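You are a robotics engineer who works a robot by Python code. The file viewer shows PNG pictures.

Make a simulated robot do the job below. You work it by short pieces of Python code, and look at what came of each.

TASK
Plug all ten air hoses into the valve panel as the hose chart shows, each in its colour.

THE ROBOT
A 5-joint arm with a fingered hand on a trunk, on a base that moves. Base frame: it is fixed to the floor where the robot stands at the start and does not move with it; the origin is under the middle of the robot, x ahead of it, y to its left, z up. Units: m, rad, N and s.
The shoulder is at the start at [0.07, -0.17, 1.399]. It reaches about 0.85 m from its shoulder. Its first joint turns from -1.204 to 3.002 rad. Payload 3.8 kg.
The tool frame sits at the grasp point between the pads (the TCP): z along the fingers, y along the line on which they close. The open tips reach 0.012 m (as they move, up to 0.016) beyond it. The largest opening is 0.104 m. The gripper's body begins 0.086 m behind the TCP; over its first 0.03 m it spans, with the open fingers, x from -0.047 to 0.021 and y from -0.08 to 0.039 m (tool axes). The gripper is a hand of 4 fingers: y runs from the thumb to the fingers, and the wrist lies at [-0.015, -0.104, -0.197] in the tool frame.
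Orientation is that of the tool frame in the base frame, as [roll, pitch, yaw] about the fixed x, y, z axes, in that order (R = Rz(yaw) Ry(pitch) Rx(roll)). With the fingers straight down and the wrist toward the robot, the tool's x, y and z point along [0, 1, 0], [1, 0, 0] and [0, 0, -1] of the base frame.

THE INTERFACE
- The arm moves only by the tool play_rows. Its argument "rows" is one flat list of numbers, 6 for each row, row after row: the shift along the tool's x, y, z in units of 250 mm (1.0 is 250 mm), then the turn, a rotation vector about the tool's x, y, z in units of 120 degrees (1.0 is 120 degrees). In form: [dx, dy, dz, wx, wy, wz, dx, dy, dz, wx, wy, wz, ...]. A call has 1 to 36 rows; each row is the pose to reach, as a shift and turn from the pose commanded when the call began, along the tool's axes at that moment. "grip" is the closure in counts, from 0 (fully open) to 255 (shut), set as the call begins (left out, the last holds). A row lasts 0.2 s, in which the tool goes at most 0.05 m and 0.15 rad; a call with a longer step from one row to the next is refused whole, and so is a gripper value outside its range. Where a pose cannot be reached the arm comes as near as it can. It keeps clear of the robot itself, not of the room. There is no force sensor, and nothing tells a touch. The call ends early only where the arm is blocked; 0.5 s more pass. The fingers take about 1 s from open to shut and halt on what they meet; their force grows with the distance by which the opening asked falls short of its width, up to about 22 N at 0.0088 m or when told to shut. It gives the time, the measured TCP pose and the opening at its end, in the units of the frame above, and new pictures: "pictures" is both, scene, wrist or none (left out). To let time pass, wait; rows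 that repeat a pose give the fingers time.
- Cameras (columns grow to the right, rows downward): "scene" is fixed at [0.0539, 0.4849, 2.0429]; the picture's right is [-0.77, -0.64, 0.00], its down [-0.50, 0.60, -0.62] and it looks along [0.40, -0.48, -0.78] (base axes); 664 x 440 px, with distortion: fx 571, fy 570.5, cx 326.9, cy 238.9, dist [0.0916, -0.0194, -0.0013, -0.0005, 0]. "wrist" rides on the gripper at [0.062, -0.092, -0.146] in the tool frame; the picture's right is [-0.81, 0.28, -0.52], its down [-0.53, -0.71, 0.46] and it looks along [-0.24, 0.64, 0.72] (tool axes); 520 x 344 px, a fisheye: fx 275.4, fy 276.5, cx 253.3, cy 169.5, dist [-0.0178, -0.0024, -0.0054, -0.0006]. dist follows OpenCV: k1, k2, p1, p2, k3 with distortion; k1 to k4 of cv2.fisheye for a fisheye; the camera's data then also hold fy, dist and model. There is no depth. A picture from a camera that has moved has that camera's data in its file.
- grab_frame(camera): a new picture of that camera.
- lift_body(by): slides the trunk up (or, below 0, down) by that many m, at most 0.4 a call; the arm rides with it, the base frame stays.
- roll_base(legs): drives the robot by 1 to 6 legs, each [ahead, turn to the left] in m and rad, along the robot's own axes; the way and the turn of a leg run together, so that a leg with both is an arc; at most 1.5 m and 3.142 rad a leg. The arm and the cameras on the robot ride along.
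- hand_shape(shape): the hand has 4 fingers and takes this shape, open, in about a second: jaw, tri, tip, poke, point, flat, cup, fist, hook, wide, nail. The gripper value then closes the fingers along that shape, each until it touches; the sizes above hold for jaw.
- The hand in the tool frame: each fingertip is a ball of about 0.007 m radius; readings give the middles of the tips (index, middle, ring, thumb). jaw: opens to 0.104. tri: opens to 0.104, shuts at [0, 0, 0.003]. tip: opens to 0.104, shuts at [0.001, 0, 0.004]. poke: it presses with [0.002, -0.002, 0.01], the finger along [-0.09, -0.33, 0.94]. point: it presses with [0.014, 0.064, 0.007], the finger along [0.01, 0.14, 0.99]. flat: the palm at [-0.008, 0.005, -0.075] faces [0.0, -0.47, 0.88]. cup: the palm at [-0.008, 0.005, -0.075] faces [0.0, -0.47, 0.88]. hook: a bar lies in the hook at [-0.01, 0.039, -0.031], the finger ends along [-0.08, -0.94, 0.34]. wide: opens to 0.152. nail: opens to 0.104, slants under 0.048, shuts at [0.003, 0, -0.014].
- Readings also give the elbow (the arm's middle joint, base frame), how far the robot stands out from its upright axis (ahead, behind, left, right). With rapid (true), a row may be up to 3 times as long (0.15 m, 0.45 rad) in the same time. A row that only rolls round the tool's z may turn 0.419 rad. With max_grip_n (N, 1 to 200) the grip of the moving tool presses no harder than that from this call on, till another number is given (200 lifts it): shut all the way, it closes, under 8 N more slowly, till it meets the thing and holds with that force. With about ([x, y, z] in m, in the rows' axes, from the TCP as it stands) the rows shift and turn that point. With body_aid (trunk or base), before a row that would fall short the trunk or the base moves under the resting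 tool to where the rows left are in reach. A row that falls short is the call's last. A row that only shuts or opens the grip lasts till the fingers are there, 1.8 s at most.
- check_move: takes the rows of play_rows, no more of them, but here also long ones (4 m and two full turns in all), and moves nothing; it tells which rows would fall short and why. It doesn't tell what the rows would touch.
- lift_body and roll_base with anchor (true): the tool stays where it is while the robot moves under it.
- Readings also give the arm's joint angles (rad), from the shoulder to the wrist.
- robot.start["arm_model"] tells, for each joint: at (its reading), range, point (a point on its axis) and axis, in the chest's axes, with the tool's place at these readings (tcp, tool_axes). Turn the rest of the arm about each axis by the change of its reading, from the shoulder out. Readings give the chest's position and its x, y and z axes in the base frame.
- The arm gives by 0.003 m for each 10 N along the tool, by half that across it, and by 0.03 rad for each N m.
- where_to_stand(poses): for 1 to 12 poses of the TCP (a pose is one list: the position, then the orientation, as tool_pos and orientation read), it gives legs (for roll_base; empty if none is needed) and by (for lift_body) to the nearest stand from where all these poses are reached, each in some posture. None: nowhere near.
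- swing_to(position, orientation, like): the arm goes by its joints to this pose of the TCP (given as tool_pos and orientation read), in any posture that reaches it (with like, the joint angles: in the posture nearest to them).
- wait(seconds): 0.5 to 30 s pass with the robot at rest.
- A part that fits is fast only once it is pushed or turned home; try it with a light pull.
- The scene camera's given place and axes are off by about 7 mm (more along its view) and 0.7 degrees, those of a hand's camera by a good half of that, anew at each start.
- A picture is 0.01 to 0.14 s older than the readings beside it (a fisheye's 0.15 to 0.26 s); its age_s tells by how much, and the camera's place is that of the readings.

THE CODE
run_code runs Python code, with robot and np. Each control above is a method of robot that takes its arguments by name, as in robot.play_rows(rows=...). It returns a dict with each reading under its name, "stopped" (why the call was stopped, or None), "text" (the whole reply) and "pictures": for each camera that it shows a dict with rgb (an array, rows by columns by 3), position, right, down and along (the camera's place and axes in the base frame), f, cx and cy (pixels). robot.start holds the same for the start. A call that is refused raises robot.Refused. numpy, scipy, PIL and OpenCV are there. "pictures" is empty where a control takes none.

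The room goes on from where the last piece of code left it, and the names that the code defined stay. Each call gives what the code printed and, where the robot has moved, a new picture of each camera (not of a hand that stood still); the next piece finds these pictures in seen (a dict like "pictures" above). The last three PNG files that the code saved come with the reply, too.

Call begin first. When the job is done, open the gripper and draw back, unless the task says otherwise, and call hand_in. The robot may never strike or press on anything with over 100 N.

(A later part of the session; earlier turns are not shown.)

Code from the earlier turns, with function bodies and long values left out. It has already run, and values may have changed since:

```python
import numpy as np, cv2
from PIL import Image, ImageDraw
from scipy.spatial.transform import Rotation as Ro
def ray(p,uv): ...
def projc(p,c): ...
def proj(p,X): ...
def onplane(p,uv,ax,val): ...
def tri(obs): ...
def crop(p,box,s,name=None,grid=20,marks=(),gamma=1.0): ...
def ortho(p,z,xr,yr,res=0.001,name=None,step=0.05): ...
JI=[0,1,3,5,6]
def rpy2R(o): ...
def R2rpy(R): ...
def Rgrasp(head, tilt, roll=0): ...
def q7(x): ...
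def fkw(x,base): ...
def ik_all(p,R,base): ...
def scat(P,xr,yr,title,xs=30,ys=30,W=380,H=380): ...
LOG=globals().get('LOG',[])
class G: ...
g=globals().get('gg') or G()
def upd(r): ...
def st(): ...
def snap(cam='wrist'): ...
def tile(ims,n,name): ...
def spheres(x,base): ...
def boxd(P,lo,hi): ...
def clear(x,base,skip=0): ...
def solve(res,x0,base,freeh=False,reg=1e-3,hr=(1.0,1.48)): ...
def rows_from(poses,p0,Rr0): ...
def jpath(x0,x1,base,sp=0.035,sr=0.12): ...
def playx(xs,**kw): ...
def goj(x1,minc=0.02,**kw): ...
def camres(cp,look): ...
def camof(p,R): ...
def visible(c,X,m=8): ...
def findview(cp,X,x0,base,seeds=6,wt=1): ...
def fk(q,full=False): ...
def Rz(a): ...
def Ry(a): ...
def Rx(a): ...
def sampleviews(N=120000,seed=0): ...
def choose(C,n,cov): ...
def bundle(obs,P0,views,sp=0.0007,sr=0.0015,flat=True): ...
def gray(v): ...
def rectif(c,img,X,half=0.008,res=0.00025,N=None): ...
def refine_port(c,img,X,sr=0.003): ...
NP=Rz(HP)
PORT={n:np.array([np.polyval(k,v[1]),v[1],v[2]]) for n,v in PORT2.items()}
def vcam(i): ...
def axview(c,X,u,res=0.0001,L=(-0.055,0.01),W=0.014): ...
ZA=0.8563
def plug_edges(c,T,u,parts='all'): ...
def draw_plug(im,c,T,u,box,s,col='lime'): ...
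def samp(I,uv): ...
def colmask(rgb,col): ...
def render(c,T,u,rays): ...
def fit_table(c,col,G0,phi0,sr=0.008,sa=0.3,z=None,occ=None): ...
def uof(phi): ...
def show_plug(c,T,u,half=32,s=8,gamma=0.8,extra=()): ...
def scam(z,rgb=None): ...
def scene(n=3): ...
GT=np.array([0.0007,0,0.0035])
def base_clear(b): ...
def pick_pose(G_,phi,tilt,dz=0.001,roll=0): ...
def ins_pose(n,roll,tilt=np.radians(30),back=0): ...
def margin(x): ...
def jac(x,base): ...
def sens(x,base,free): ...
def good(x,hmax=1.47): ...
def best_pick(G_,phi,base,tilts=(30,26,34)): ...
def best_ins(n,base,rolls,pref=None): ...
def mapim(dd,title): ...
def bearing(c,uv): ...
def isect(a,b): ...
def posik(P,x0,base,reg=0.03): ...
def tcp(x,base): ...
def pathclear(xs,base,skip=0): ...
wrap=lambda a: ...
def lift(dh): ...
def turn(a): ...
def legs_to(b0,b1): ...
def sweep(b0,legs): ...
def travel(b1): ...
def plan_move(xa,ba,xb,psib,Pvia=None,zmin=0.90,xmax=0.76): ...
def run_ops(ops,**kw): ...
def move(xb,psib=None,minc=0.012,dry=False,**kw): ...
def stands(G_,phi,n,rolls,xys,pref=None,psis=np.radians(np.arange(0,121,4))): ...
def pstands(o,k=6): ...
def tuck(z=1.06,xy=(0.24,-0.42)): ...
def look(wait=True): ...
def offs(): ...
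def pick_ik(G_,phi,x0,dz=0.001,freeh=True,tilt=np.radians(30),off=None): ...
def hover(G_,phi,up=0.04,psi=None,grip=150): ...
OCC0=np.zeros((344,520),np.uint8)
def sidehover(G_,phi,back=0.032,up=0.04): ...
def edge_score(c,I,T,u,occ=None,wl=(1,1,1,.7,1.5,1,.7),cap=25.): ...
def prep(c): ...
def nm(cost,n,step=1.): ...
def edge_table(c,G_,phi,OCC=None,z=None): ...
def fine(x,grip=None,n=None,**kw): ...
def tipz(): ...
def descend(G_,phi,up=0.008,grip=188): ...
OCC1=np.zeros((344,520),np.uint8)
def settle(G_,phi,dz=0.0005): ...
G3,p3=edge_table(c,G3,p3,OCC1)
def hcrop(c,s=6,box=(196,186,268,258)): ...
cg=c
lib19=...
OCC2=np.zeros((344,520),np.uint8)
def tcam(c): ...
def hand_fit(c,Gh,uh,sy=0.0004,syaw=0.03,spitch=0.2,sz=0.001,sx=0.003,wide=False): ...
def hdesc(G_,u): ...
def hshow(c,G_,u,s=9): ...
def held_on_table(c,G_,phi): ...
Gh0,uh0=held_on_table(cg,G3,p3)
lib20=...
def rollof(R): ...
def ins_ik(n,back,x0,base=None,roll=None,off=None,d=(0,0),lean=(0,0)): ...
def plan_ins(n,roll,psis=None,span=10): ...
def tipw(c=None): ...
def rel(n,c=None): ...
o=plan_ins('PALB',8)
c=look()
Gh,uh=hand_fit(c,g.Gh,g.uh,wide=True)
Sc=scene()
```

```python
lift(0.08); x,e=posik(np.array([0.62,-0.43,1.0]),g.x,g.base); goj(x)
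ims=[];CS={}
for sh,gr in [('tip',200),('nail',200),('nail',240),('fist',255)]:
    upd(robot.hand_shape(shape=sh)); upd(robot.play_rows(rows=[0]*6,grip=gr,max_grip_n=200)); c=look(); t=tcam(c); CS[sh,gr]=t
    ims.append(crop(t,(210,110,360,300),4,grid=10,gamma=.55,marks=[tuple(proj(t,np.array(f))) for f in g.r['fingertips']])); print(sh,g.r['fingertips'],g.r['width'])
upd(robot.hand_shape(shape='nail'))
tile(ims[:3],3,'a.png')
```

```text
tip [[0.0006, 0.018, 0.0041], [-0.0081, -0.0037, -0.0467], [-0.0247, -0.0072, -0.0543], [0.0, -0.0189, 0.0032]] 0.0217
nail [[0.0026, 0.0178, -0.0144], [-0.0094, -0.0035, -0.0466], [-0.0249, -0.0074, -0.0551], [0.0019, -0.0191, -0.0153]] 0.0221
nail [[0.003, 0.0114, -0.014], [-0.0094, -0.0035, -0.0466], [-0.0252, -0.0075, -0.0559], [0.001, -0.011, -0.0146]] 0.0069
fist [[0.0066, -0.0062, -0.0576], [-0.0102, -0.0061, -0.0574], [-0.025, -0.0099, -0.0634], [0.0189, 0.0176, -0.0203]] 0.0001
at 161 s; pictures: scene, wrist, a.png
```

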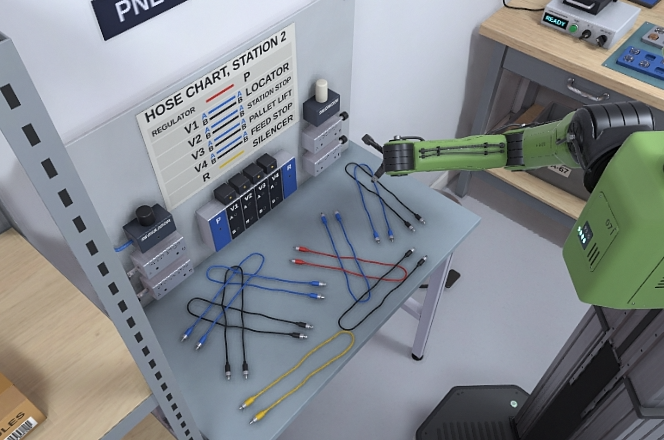

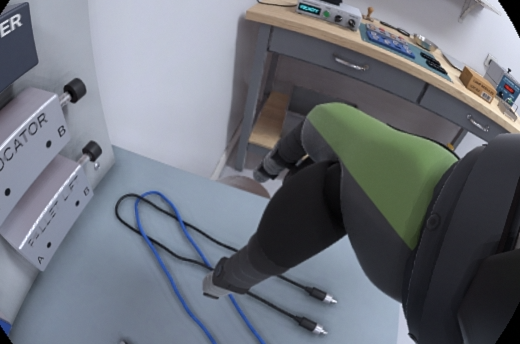

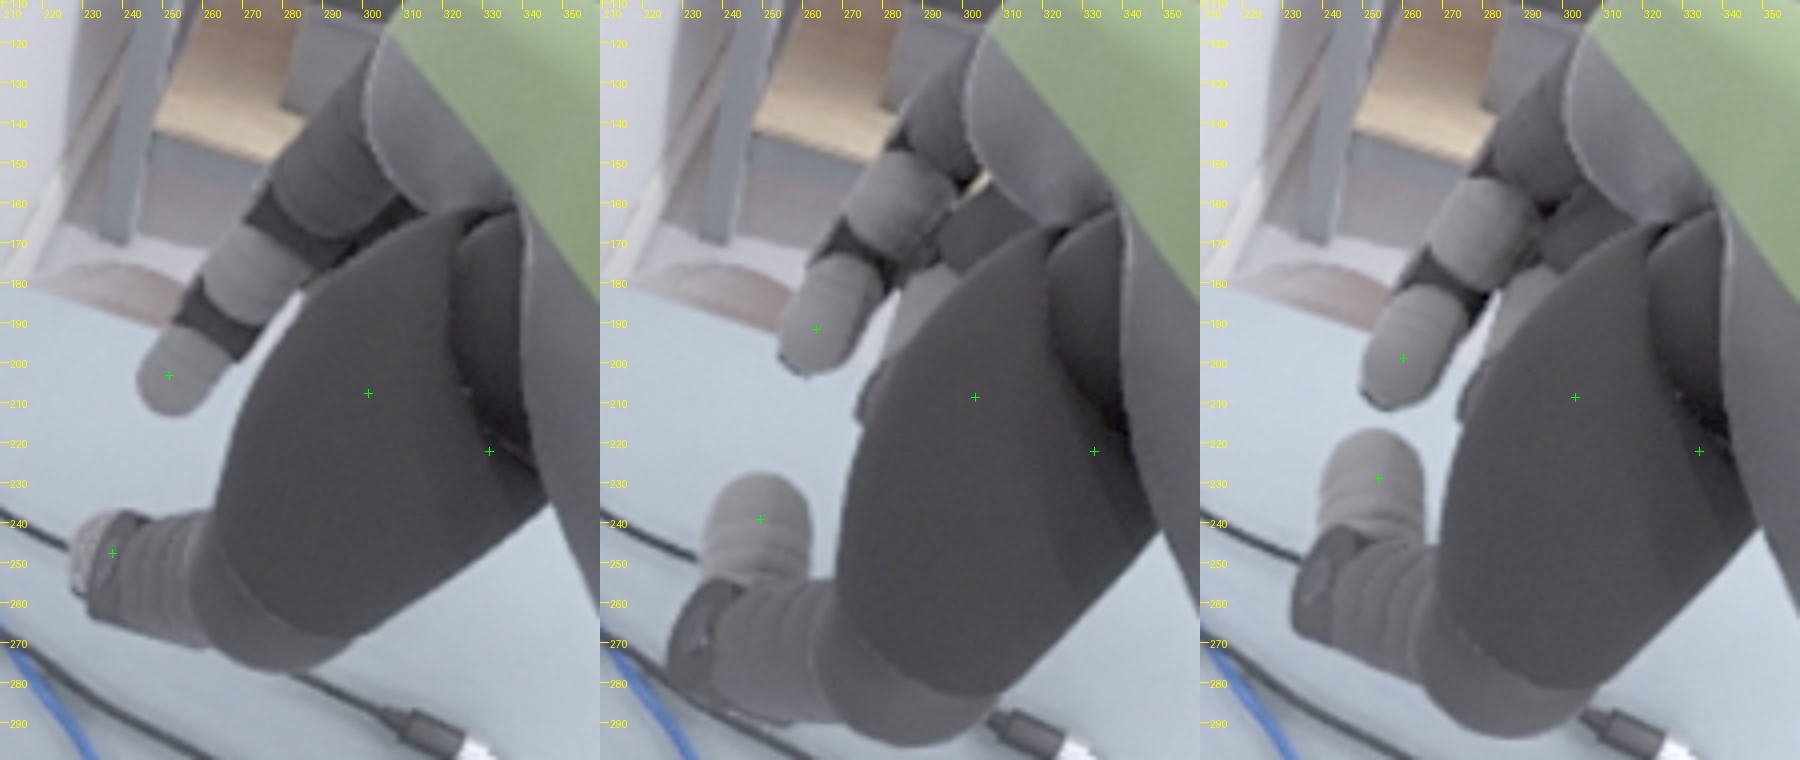

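```python
t=CS['nail',200]
for uv in [(273.5,212),(276,198),(283,182)]: print([onplane(t,uv,0,x0) for x0 in (-0.002,-0.009)])
lib21=r'''
def best_pick(G_,phi,base,tilts=None):
    o=[]; t0=g.tilt
    for t in (tilts or (t0,t0-3,t0+3)):
        p,R=pick_pose(G_,phi,np.radians(t))
        for x in ik_all(p,R,base):
            if good(x,1.45) and clear(x,base,4)>0.008:
                sj,sf=sens(x,base,R[:,1]); o.append((abs(t-t0)*.15+sj*.05+sf*.1+max(0,.25-margin(x))*5,x,t))
        if o: break
    return min(o,key=lambda a:a[0]) if o else None
def pick_ik(G_,phi,x0,dz=0.001,freeh=True,off=None):
    dp,dR=off or (np.zeros(3),np.eye(3)); P=np.array([G_[0],G_[1],ZA+dz]); tilt=np.radians(g.tilt)
    def res(p,R):
        p=p+dp; R=dR@R; e=Ro.from_matrix(R@Rgrasp(phi,tilt).T).as_rotvec()@Rz(phi)
        return np.r_[(p+R@GT-P)*1000,e[0]*60,e[1]*15,e[2]*40]
    x,e=solve(res,x0,g.base,freeh,reg=0.05); r=res(*fkw(x,g.base))
    return x,np.r_[r[:3],np.degrees(r[3:]/[60,15,40])]
def sidehover(G_,phi,back=0.032,up=0.04,x0=None,base=None):
    P=np.array([G_[0],G_[1],ZA+up])-back*uof(phi)
    def res(p,R):
        e=Ro.from_matrix(R@Rgrasp(phi,np.radians(g.tilt)).T).as_rotvec(); return np.r_[(p+R@GT-P)*1000,e*20]
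    return solve(res,g.x if x0 is None else x0,g.base if base is None else base,reg=0.5)[0]
def pick_psi(G_,phi,w=1.0):
    o=[]
    for psi in np.radians(np.arange(-10,131,2)):
        b=np.array([g.base[0],g.base[1],psi])
        if base_clear(b)<0.01: continue
        v=best_pick(G_,phi,b,(g.tilt,))
        if v: o.append((v[0]+w*abs(psi-g.base[2]),psi,v[1]))
    o.sort(key=lambda a:a[0]); return o
def hover(G_,phi,col,psi=None,up=0.04):
    b=np.array([g.base[0],g.base[1],g.base[2] if psi is None else psi]); v=best_pick(G_,phi,b)
    if v is None: raise Exception('no pick here')
    x=v[1].copy(); x[5]+=up; x=sidehover(G_,phi,x0=x,base=b); dh=min(0.06,1.485-x[5]); x[5]+=dh
    move(x,b[2]); upd(robot.play_rows(rows=[0]*6,grip=0)); lift(-dh); c=look()
    G1,p1=fit_table(c,col,G_,phi,sr=0.006,occ=OCC0); G2,p2=edge_table(c,G1,p1,OCC0); print('plug',G2,np.degrees(p2).round(1))
    return c,G2,p2
def pshow(c,G_,p,half=36,s=6): return show_plug(c,G_+.026*uof(p),uof(p),half=half,s=s)
def hcrop(c,s=6,box=(196,186,268,258)): return crop(c,box,s,grid=10,gamma=.75)
def ft(): f=np.array(g.r['fingertips'])*1000; return 'idx %s th %s gap %.1f'%(f[0].round(1),f[3].round(1),np.linalg.norm(f[0]-f[3]))
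'''
open('lib21.py','w').write(lib21); exec(lib21)
upd(robot.hand_shape(shape='tip')); g.tilt=15
G_,phi=fit_table(Sc,'black',G3,p3,sr=0.009); print(G_,np.degrees(phi))
o=pick_psi(G_,phi); print(o[:2])
c,G2,p2=hover(G_,phi,'black',o[0][1]); i1=pshow(c,G2,p2)
c=descend(G2,p2); G3,p3=fit_table(c,'black',G2,p2,sr=0.002,sa=.05,occ=OCC1); G3,p3=edge_table(c,G3,p3,OCC1); print(G3,np.degrees(p3))
tile([i1,pshow(c,G3,p3)],2,'a.png')
```

```text
[array([-0.002 , -0.0016, -0.0272]), array([-0.009 ,  0.0085, -0.0135])]
[array([-0.002 ,  0.0101, -0.0252]), array([-0.009 ,  0.0215, -0.0113])]
[array([-0.002 ,  0.0216, -0.0286]), array([-0.009 ,  0.0343, -0.015 ])]
[ 0.5161 -0.4564  0.8563] 167.80856115639125
[(np.float64(1.648362711355312), np.float64(0.3839724354387525), array([-0.883 ,  2.1017,  1.6369,  0.7261,  1.4547,  1.175 ])), (np.float64(1.6526391730843888), np.float64(0.3490658503988659), array([-0.834 ,  2.156 ,  1.6533,  0.7551,  1.4952,  1.15  ]))]
move lattaltaltallat clear 0.076 box [ 0.55 -0.49  0.94] [ 0.63 -0.39  1.01]
plug [ 0.5158 -0.459   0.8563] 167.6
pick ik [-0.866   2.1148  1.6313  0.743   1.4721  1.17  ] [-0.  0.  0.  0.  0. -0.]
[ 0.5162 -0.459   0.8563] 168.08534223843867
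at 192 s; pictures: scene, wrist, a.png
```

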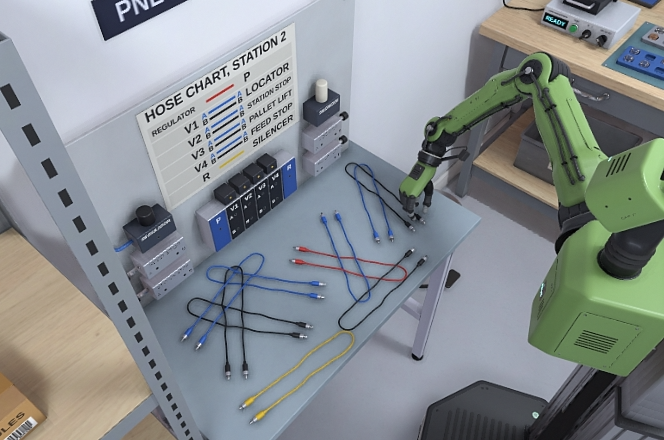

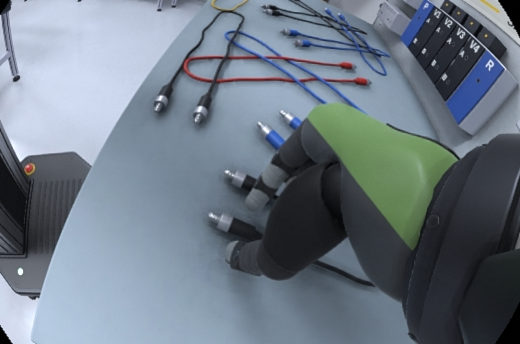

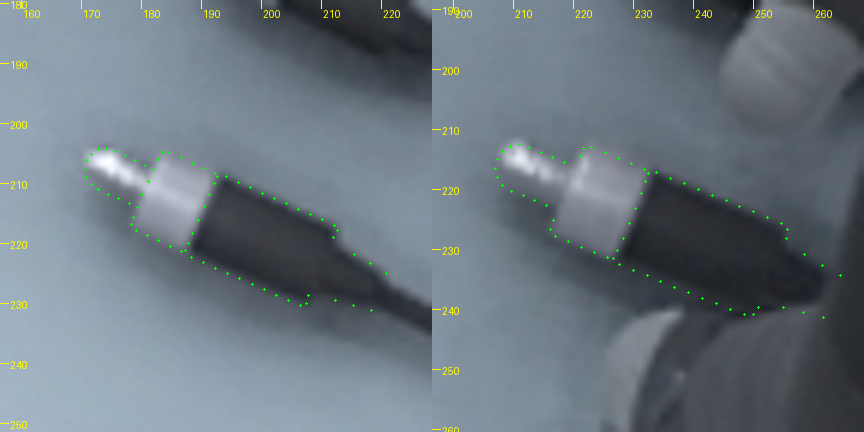

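```python
GT=np.array([0.0007,-0.001,0.0035])
c=settle(G3,p3,dz=0.003); ims=[]
for k in range(3):
    print(round(g.x[5],4),g.pe,tipz(),g.q[JI],ft()); 
    if k<2: lift(-0.002); c=look()
ims.append(hcrop(c))
upd(robot.play_rows(rows=[0]*6*5,grip=255,max_grip_n=10)); c=cg=look(); print(g.pe,tipz(),ft()); ims.append(hcrop(c))
Gh0,uh0=held_on_table(cg,G3,p3); print(hdesc(Gh0,uh0))
lift(0.006); lift(0.012); c=look(); print(g.pe,ft()); ims.append(hcrop(c))
Gh,uh=hand_fit(c,Gh0,uh0); print(hdesc(Gh,uh))
upd(robot.wait(seconds=10)); c=look(); print(g.pe,ft()); ims.append(hcrop(c))
Gh,uh=hand_fit(c,Gh0,uh0); print(hdesc(Gh,uh))
tile(ims,4,'a.png')
```

```text
settle [ 0.0021  0.0078 -0.0021  0.0101  0.0011 -0.0093] [-0. -0.  0.  0.  0. -0.]
1.1678 [ 0.5183 -0.4581  0.8626] [0.8583, 0.8608] [-0.864  2.124  1.63   0.749  1.471] idx [-0.2 20.9  4.4] th [  0.  -20.4   1.9] gap 41.4
1.1678 [ 0.5182 -0.4579  0.8629] [0.8586, 0.8596] [-0.864  2.126  1.63   0.747  1.471] idx [-0.2 20.9  4.4] th [  0.5 -20.7   3.6] gap 41.6
1.1652 [ 0.5191 -0.4581  0.8627] [0.8583, 0.8602] [-0.864  2.131  1.627  0.749  1.477] idx [-0.2 20.9  4.4] th [  0.8 -22.6   2.9] gap 43.5
[ 0.5193 -0.4574  0.8632] [0.8603, 0.8597] idx [1.8 4.6 3.4] th [  1.1 -16.8   4. ] gap 21.4
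G [ 2.5 -6.5  7.8] tilt 14.8 yaw -6.5 tip [27.5 -9.5 14.4]
[ 0.5189 -0.4596  0.8781] idx [0.4 4.7 4. ] th [  1.1 -16.4   3.6] gap 21.1
G [ 1.5 -6.2  7.1] tilt 13.9 yaw -5.2 tip [26.7 -8.5 13.3]
[ 0.5189 -0.4596  0.8781] idx [0.4 4.7 4. ] th [  1.1 -16.4   3.6] gap 21.1
G [ 1.4 -6.1  7.2] tilt 13.6 yaw -5.5 tip [26.6 -8.6 13.3]
at 211 s; pictures: scene, wrist, a.png
```

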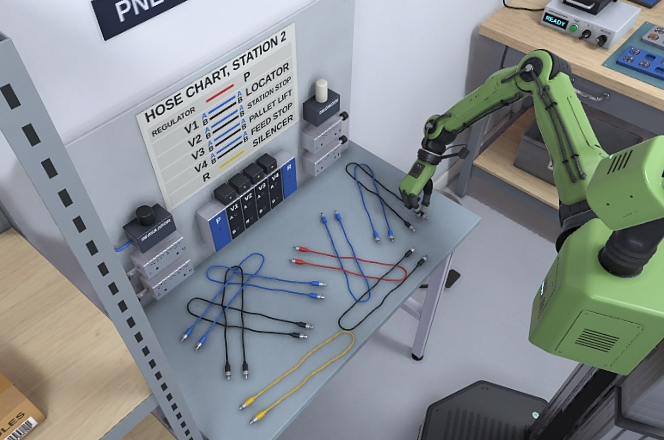

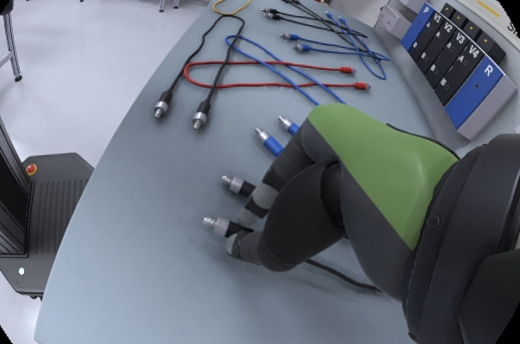

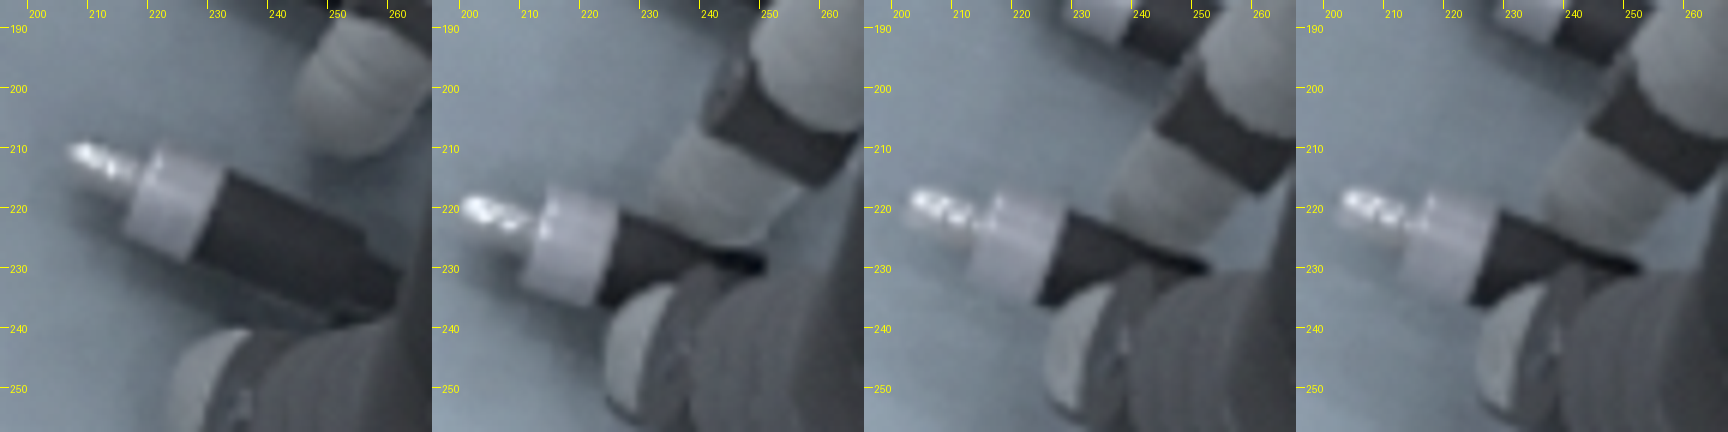

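```python
ims=[]
for k in range(4):
    lift(0.02); c=look(); Gh,uh=hand_fit(c,Gh,uh); print(g.pe[2].round(4),ft(),hdesc(Gh,uh)); ims.append(hcrop(c))
    f=np.array(g.r['fingertips'])
    if np.linalg.norm(f[0]-f[3])<0.019: break
tile(ims,4,'a.png')
```

```text
0.8966 idx [0.4 4.7 4. ] th [  1.1 -16.4   3.6] gap 21.1 G [ 1.3 -6.1  7.2] tilt 15.3 yaw -5.2 tip [26.3 -8.4 14. ]
0.9167 idx [0.4 4.7 4. ] th [  1.1 -16.4   3.6] gap 21.1 G [ 1.3 -6.   7.1] tilt 14.3 yaw -5.0 tip [26.4 -8.3 13.5]
0.9367 idx [0.4 4.7 4. ] th [  1.1 -16.4   3.6] gap 21.1 G [ 1.4 -6.   7.3] tilt 12.9 yaw -5.0 tip [26.7 -8.3 13.1]
0.9563 idx [0.4 4.7 4. ] th [  1.1 -16.4   3.6] gap 21.1 G [ 0.9 -6.1  7.6] tilt 14.6 yaw -3.6 tip [26.  -7.7 14.2]
at 217 s; pictures: scene, wrist, a.png
```

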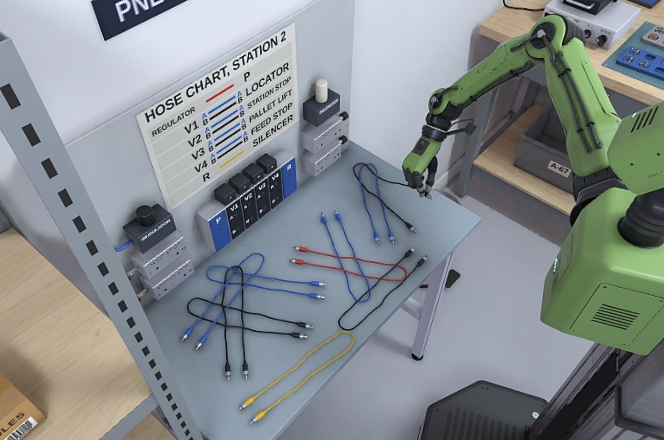

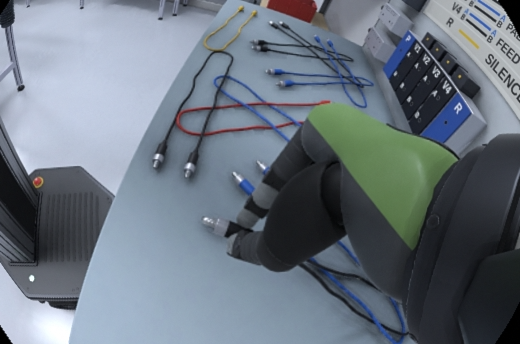

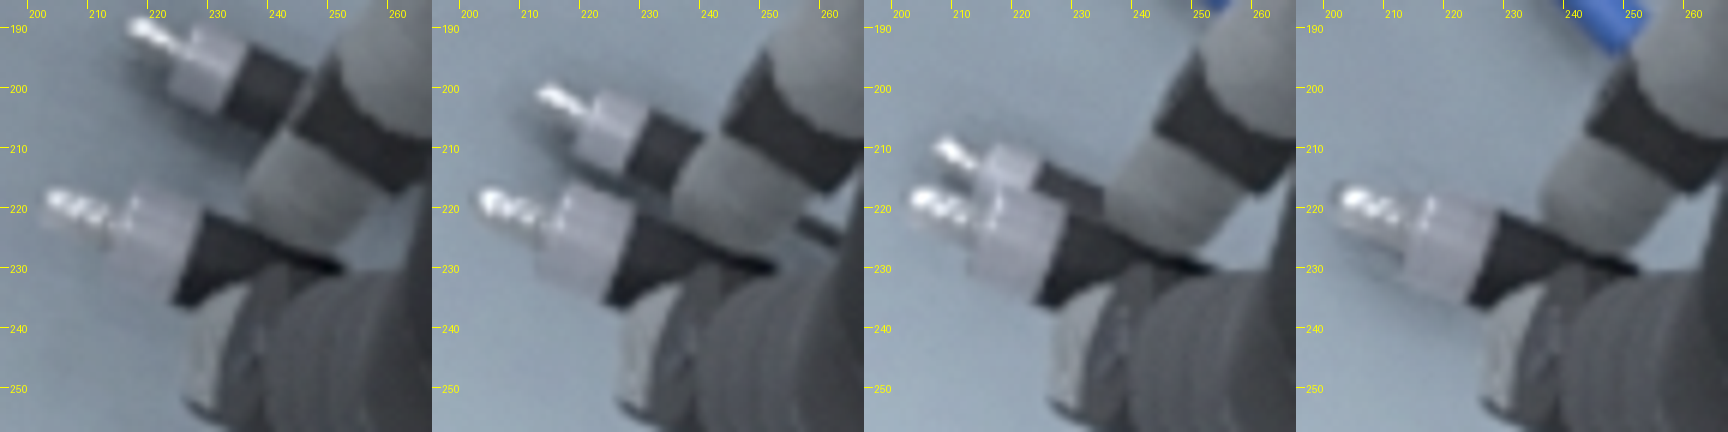

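```python
lib22=r'''
def gap(): f=np.array(g.r['fingertips']); return np.linalg.norm(f[0]-f[3])
def lift_s(dh,step=0.02):
    n=int(np.ceil(abs(dh)/step-1e-6)); h=g.x[5]+dh
    for k in range(n): lift((h-g.x[5])/(n-k))
def grasp(G2,p2,col,force=10,dz=0.0015,ds=0.0):
    c=descend(G2-ds*uof(p2),p2); G3,p3=fit_table(c,col,G2,p2,sr=0.002,sa=.05,occ=OCC1); G3,p3=edge_table(c,G3,p3,OCC1); print('plug',G3,np.degrees(p3).round(1))
    ims=[pshow(c,G3,p3)]
    c=settle(G3-ds*uof(p3),p3,dz=dz); print('down',g.pe,tipz(),ft())
    upd(robot.play_rows(rows=[0]*6*5,grip=255,max_grip_n=force)); cg=look()
    Gh0,uh0=held_on_table(cg,G3,p3); print('shut',ft(),hdesc(Gh0,uh0)); ims.append(hshow(cg,Gh0,uh0,7))
    lift(0.006); lift(0.012); c=look(); g.Gh,g.uh=hand_fit(c,Gh0,uh0); print('up',ft(),hdesc(g.Gh,g.uh)); ims.append(hshow(c,g.Gh,g.uh,7))
    g.ref=c
    return ims
'''
open('lib22.py','w').write(lib22); exec(lib22)
lift_s(0.8645-g.pe[2],0.03); c=look(); print(g.pe,ft())
upd(robot.play_rows(rows=[0]*6*3,grip=185)); lift(0.05); 
g.tilt=30
G_,phi=G3,p3
o=pick_psi(G_,phi); print(o[:1])
c,G2,p2=hover(G_,phi,'black',o[0][1]); ims=grasp(G2,p2,'black')
for k in range(4):
    lift(0.02); c=look(); Gh,uh=hand_fit(c,g.Gh,g.uh); print(g.pe[2].round(4),ft(),hdesc(Gh,uh))
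    if gap()<0.019: break
ims.append(hshow(c,Gh,uh,7)); tile(ims,4,'a.png')
```

```text
[ 0.5191 -0.4571  0.8643] idx [2.6 3.4 4.2] th [  2.6 -16.1   4.5] gap 19.5
[(np.float64(1.014450090771524), np.float64(0.4537856055185257), array([-0.8849,  2.0732,  1.4279,  1.1072,  1.6412,  1.135 ]))]
move lta clear 0.068 box [ 0.51 -0.47  0.93] [ 0.55 -0.42  0.96]
plug [ 0.512  -0.4622  0.8563] 170.2
pick ik [-0.9153  2.0743  1.4213  1.12    1.596   1.1453] [ 0.  0. -0.  0.  0. -0.]
plug [ 0.5118 -0.463   0.8563] 169.6
settle [-0.0002 -0.0064  0.0013 -0.0058  0.0027 -0.0087] [ 0. -0.  0. -0. -0.  0.]
down [ 0.514  -0.4623  0.8642] [0.8609, 0.8613] idx [ 0.1 19.8  3.9] th [  0.1 -22.5   3.4] gap 42.3
shut idx [0.7 7.  2.5] th [ 1.4 -5.6  1.1] gap 12.7 G [-2.2 -0.9 10. ] tilt 30.0 yaw -0.1 tip [20.4 -1.  23. ]
up idx [1.4 6.  2.4] th [ 0.4 -4.5  1.3] gap 10.6 G [-0.8 -0.9 10.8] tilt 50.2 yaw 0.8 tip [15.9 -0.6 30.8]
0.9006 idx [1.4 6.  2.4] th [ 0.4 -4.5  1.3] gap 10.6 G [-1.9 -0.9  9.7] tilt 55.6 yaw 0.7 tip [12.8 -0.6 31.1]
at 243 s; pictures: scene, wrist, a.png
```

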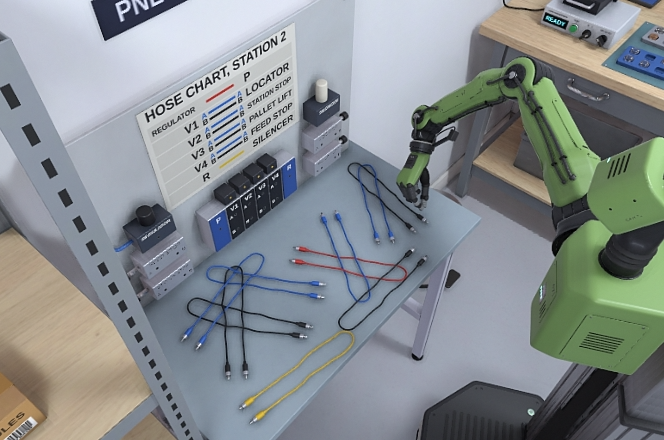

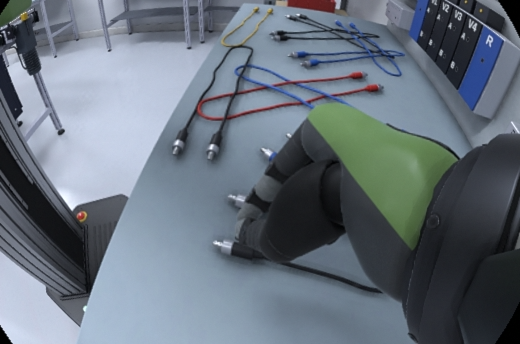

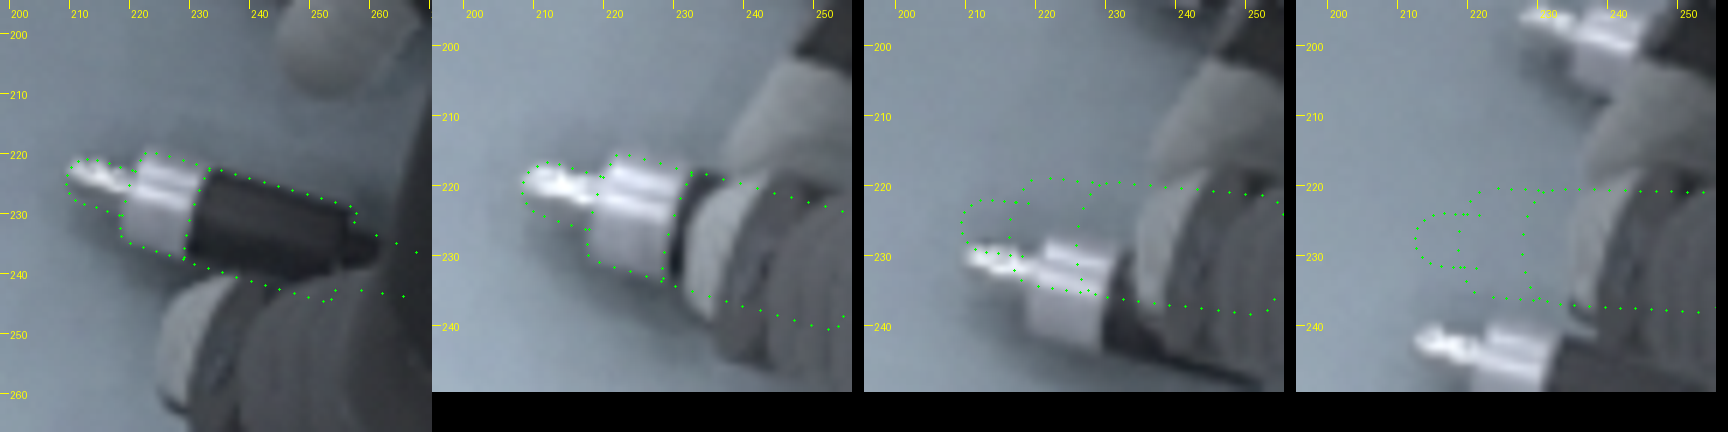

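```python
for l in LOG[-17:]:
    x=np.r_[np.array(l['joint angles'])[JI],l['chest position'][2]]; 
    print(l['clock'],l['tool_pos'],np.degrees(l['orientation']).round(1),x,l['fingertips'][1:3])
```

```text
229.1 [0.5503, -0.4619, 0.9573] [-177.   -24.8  164.9] [-0.894   2.114   1.377   1.052   1.648   1.2344] [[-0.008, -0.0036, -0.047], [-0.0246, -0.007, -0.0561]]
230.4 [0.5502, -0.4623, 0.8973] [-176.9  -24.6  164.9] [-0.895   2.112   1.381   1.047   1.646   1.1762] [[-0.008, -0.0036, -0.047], [-0.0246, -0.007, -0.0561]]
230.9 [0.5502, -0.4624, 0.8968] [-176.9  -24.6  164.9] [-0.895   2.112   1.381   1.047   1.646   1.1761] [[-0.008, -0.0036, -0.047], [-0.0246, -0.007, -0.0561]]
232.0 [0.5138, -0.4613, 0.8895] [179.6 -30.1 170.6] [-0.913   2.073   1.417   1.127   1.597   1.1729] [[-0.008, -0.0036, -0.047], [-0.0246, -0.007, -0.0561]]
232.6 [0.5141, -0.461, 0.8897] [179.6 -30.2 170.6] [-0.911   2.075   1.419   1.127   1.599   1.1728] [[-0.0089, -0.0037, -0.0469], [-0.0246, -0.007, -0.0561]]
233.5 [0.5149, -0.462, 0.8724] [-180.   -30.   170.2] [-0.915   2.075   1.421   1.119   1.595   1.1556] [[-0.0089, -0.0037, -0.0469], [-0.0249, -0.0074, -0.0552]]
234.0 [0.5147, -0.4621, 0.8708] [-180.   -30.   170.2] [-0.916   2.075   1.421   1.119   1.595   1.1556] [[-0.0089, -0.0037, -0.0469], [-0.0249, -0.0074, -0.0552]]
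234.7 [0.514, -0.4622, 0.8694] [179.8 -30.2 169.8] [-0.909   2.07    1.419   1.122   1.602   1.1525] [[-0.0089, -0.0037, -0.0469], [-0.0249, -0.0074, -0.0552]]
235.3 [0.5142, -0.4623, 0.8636] [179.9 -30.  169.7] [-0.915   2.07    1.422   1.114   1.599   1.1495] [[-0.0089, -0.0037, -0.0469], [-0.0249, -0.0074, -0.0552]]
235.8 [0.5142, -0.4623, 0.8636] [-180.   -30.   169.7] [-0.916   2.07    1.422   1.114   1.599   1.1496] [[-0.0089, -0.0037, -0.0469], [-0.0249, -0.0074, -0.0552]]
238.3 [0.5139, -0.4618, 0.8659] [179.9 -30.  169.7] [-0.913   2.07    1.419   1.117   1.6     1.1498] [[-0.0084, -0.0031, -0.0542], [-0.0244, -0.0058, -0.0604]]
238.8 [0.514, -0.4617, 0.866] [179.9 -30.  169.7] [-0.913   2.07    1.419   1.117   1.6     1.1497] [[-0.0084, -0.0031, -0.0542], [-0.0244, -0.0058, -0.0604]]
239.6 [0.5157, -0.4633, 0.8703] [179.8 -30.1 169.9] [-0.913   2.068   1.419   1.121   1.6     1.1539] [[-0.0095, -0.0033, -0.0545], [-0.025, -0.0063, -0.0619]]
240.5 [0.516, -0.4623, 0.8823] [179.8 -30.3 169.9] [-0.911   2.07    1.415   1.124   1.602   1.1646] [[-0.0071, -0.0043, -0.0536], [-0.0251, -0.0064, -0.0604]]
241.0 [0.516, -0.4622, 0.8825] [179.8 -30.3 169.9] [-0.911   2.07    1.415   1.126   1.602   1.1646] [[-0.0074, -0.0031, -0.0579], [-0.0253, -0.0051, -0.0646]]
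242.0 [0.5152, -0.4629, 0.9001] [179.8 -30.3 169.9] [-0.911  2.068  1.415  1.124  1.6    1.184] [[-0.007, -0.002, -0.0595], [-0.0256, -0.0047, -0.0658]]
242.5 [0.5142, -0.4619, 0.9001] [179.8 -30.3 169.9] [-0.911  2.07   1.417  1.124  1.602  1.184] [[-0.007, -0.002, -0.0595], [-0.0256, -0.0047, -0.0658]]
at 243 s; pictures: none, as the robot has not moved
```

```python
lib23=r'''
def todown(G_,phi,dz):
    x,e=pick_ik(G_,phi,g.x,dz=dz,freeh=False,off=offs()); fine(x); return e
'''
open('lib23.py','w').write(lib23); exec(lib23)
lift(0.03); upd(robot.hand_shape(shape='nail'))
GT=np.array([0.0025,-0.0007,-0.0145]); g.tilt=20
G_,phi=G2,p2
o=pick_psi(G_,phi); print(o[:1])
c,G2,p2=hover(G_,phi,'black',o[0][1]); ims=[pshow(c,G2,p2)]
x,e=pick_ik(G2,p2,np.r_[g.x[:5],g.x[5]-0.04],dz=0.003,off=offs()); print(x,e.round(1))
upd(robot.play_rows(rows=[0]*6,grip=188)); playx(jpath(g.x,np.r_[x[:5],g.x[5]],g.base,0.015,0.08)); lift(x[5]+0.006-g.x[5]); c=look(); print(g.pe,tipz(),ft()); ims.append(pshow(c,G2,p2))
for dz in (0.003,0.0,-0.002):
    e=todown(G2,p2,dz); c=look(); print(e.round(1),g.pe,tipz(),ft(),g.x)
ims.append(pshow(c,G2,p2)); tile(ims,3,'a.png')
```

```text
[(np.float64(1.203305715908366), np.float64(0.3839724354387525), array([-0.8759,  2.1353,  1.5754,  0.8832,  1.5028,  1.135 ]))]
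move tal clear 0.062 box [ 0.51 -0.5   0.94] [ 0.54 -0.47  0.96]
plug [ 0.5115 -0.4627  0.8563] 171.6
[-0.8827  2.1428  1.5691  0.899   1.4831  1.1407] [ 0.  0. -0.  0. -0. -0.]
[ 0.5096 -0.4612  0.8515] [0.8657, 0.8658] idx [  2.1  21.  -14.4] th [  1.7 -21.2 -14.6] gap 42.2
[-0.  -0.   0.   0.1  1.7 -0.1] [ 0.5096 -0.463   0.8449] [0.8591, 0.8594] idx [  2.1  21.  -14.4] th [  1.7 -21.2 -14.6] gap 42.2 [-0.897   2.14    1.581   0.86    1.457   1.1484]
[-0.  -0.   0.   0.1  2.4 -0.1] [ 0.5103 -0.4609  0.8436] [0.8579, 0.8584] idx [  2.1  21.  -14.4] th [  2.8 -20.  -14.6] gap 41.0 [-0.89    2.133   1.599   0.827   1.45    1.1485]
[-0.1 -0.   0.1  0.2  3.2 -0.2] [ 0.5108 -0.4605  0.8419] [0.8562, 0.8569] idx [  2.2  19.6 -14.4] th [  2.7 -22.  -14.8] gap 41.6 [-0.887   2.138   1.595   0.827   1.445   1.1465]
at 258 s; pictures: scene, wrist, a.png
```

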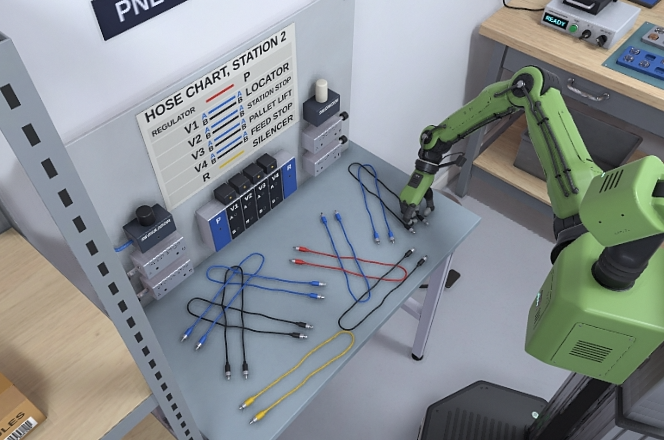

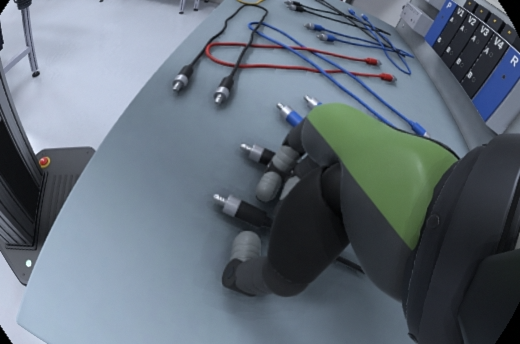

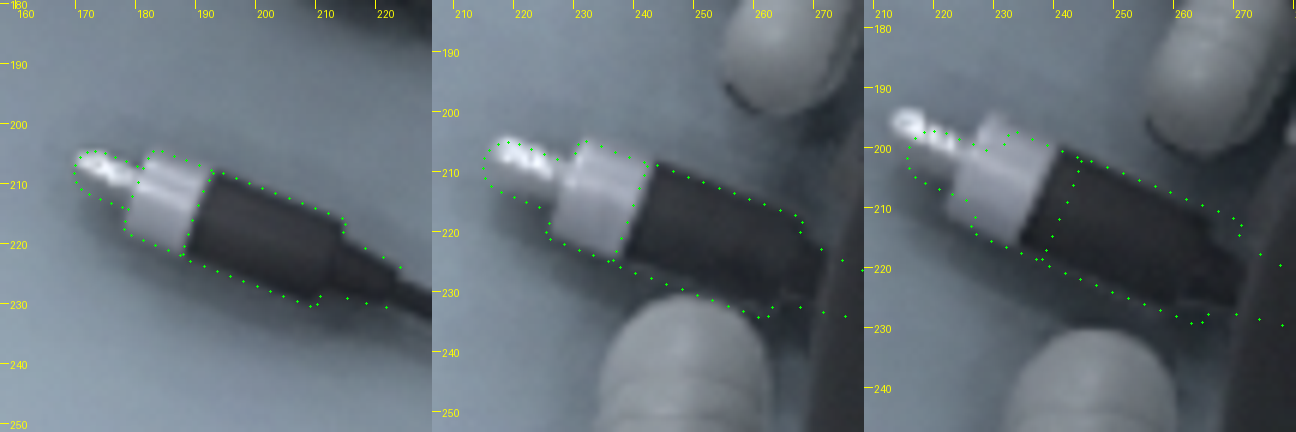

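```python
upd(robot.play_rows(rows=[0]*6*5,grip=255,max_grip_n=10)); cg=look(); print(g.pe,tipz(),ft(),np.degrees(R2rpy(g.Re)))
B=(200,175,285,260)
ims=[hcrop(cg,5,B)]
lift(0.008); lift(0.012); c=look(); print(g.pe,ft()); ims.append(hcrop(c,5,B))
lift(0.04); c=look(); print(g.pe,ft()); ims.append(hcrop(c,5,B))
tile(ims,3,'a.png')
```

```text
[ 0.5107 -0.4605  0.8422] [0.8578, 0.8583] idx [  3.3   9.4 -15.2] th [  3.1 -12.2 -15.9] gap 21.6 [179.6849 -16.8095 171.8332]
[ 0.5093 -0.4613  0.8573] idx [  4.5   8.9 -12.8] th [  3.  -13.2 -15.1] gap 22.3
[ 0.5089 -0.4621  0.8977] idx [  4.5   8.9 -12.8] th [  3.  -13.2 -15.1] gap 22.3
at 264 s; pictures: scene, wrist, a.png
```

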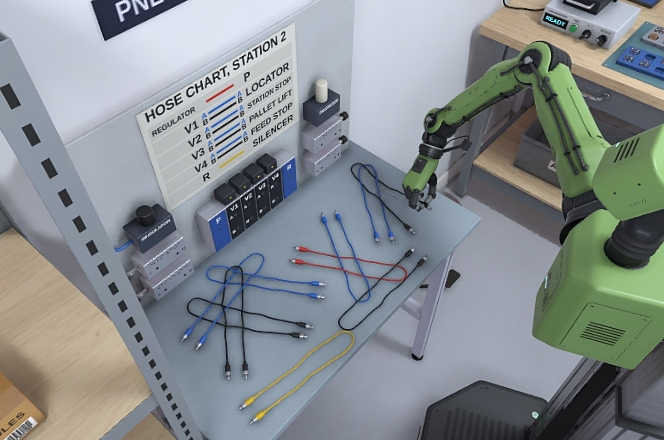

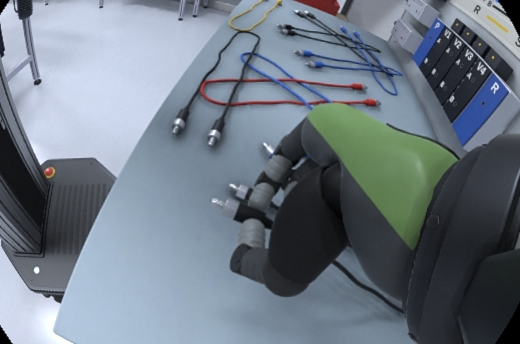

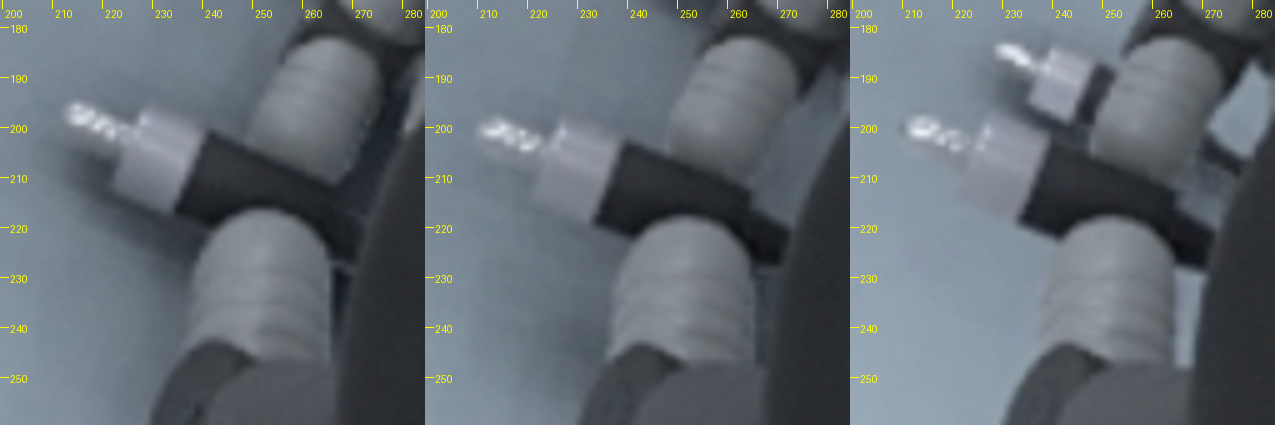

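```python
lib24=r'''
OCC2=np.zeros((344,520),np.uint8)
cv2.fillPoly(OCC2,[np.array([(304,113),(520,125),(520,344),(232,344),(235,232),(238,221),(246,214),(258,214),(266,221),(270,212),(246,203),(250,185),(282,130)])],1)
OCC1=np.zeros((344,520),np.uint8)
cv2.fillPoly(OCC1,[np.array([(304,113),(520,125),(520,344),(220,344),(222,262),(232,245),(238,232),(250,228),(262,236),(267,236),(272,204),(254,202),(252,188),(282,130)])],1)
def hshow(c,G_,u,s=8):
    t=tcam(c); box=(200,178,276,238); im=crop(t,box,s,grid=10,gamma=.75); draw_plug(im,t,G_+.026*u,u,box,s); return im
'''
open('lib24.py','w').write(lib24); exec(lib24)
Gh0,uh0=held_on_table(cg,G2+.002*uof(p2),p2); print(hdesc(Gh0,uh0))
Gh,uh=hand_fit(c,Gh0,uh0); print(hdesc(Gh,uh)); ims=[hshow(cg,Gh0,uh0,6),hshow(c,Gh,uh,6)]
upd(robot.play_rows(rows=[0]*6*3,grip=255,max_grip_n=18)); upd(robot.wait(seconds=8)); c=look(); Gh,uh=hand_fit(c,Gh,uh); print(ft(),hdesc(Gh,uh)); ims.append(hshow(c,Gh,uh,6))
tile(ims,3,'a.png')
def facemap(c,yr,zr,res=0.0005,dx=0):
    ys=np.arange(yr[1],yr[0],-res); zs=np.arange(zr[1],zr[0],-res); Z,Y=np.meshgrid(zs,ys,indexing='ij')
    uv=proj(c,np.c_[np.polyval(k_face,Y.ravel())+dx,Y.ravel(),Z.ravel()]).astype(np.float32).reshape(*Y.shape,2)
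    im=Image.fromarray(cv2.remap(c['rgb'],uv[...,0],uv[...,1],cv2.INTER_CUBIC)); d=ImageDraw.Draw(im)
    for z in np.arange(np.ceil(zr[0]/.02)*.02,zr[1],.02): v=(zr[1]-z)/res; d.line([0,v,10,v],fill='yellow'); d.text((12,v-5),'%.2f'%z,fill='yellow')
    for y in np.arange(np.ceil(yr[0]/.02)*.02,yr[1],.02): u=(yr[1]-y)/res; d.line([u,0,u,10],fill='yellow'); d.text((u-10,12),'%.2f'%y,fill='yellow')
    return im
k_face=np.polyfit([v[1] for v in PORT.values()],[v[0] for v in PORT.values()],1)
facemap(Sc,(-0.55,0.25),(0.86,1.2),0.0006).save('b.png')
print(tri([(vcam(5),(65,86)),(vcam(4),(337,51))]),tri([(vcam(4),(317,28)),(vcam(3),(301,72))]))
```

```text
G [  5.6  -3.  -13. ] tilt 16.8 yaw 4.5 tip [30.4 -1.  -5.5]
G [  5.5  -3.2 -12.3] tilt 21.9 yaw 3.6 tip [29.5 -1.6 -2.7]
idx [  4.3   8.4 -13.2] th [  3.  -13.2 -15.1] gap 21.7 G [  5.5  -3.4 -11.3] tilt 20.2 yaw 3.4 tip [29.9 -1.8 -2.3]
(array([ 0.8085, -0.2056,  1.0506]), [array([-0.8, -0.8]), array([-0.4,  0.4])]) (array([ 0.8411, -0.1881,  1.0606]), [array([0.5, 0.2]), array([-0.5, -0.2])])
at 273 s; pictures: scene, wrist, a.png, b.png
```

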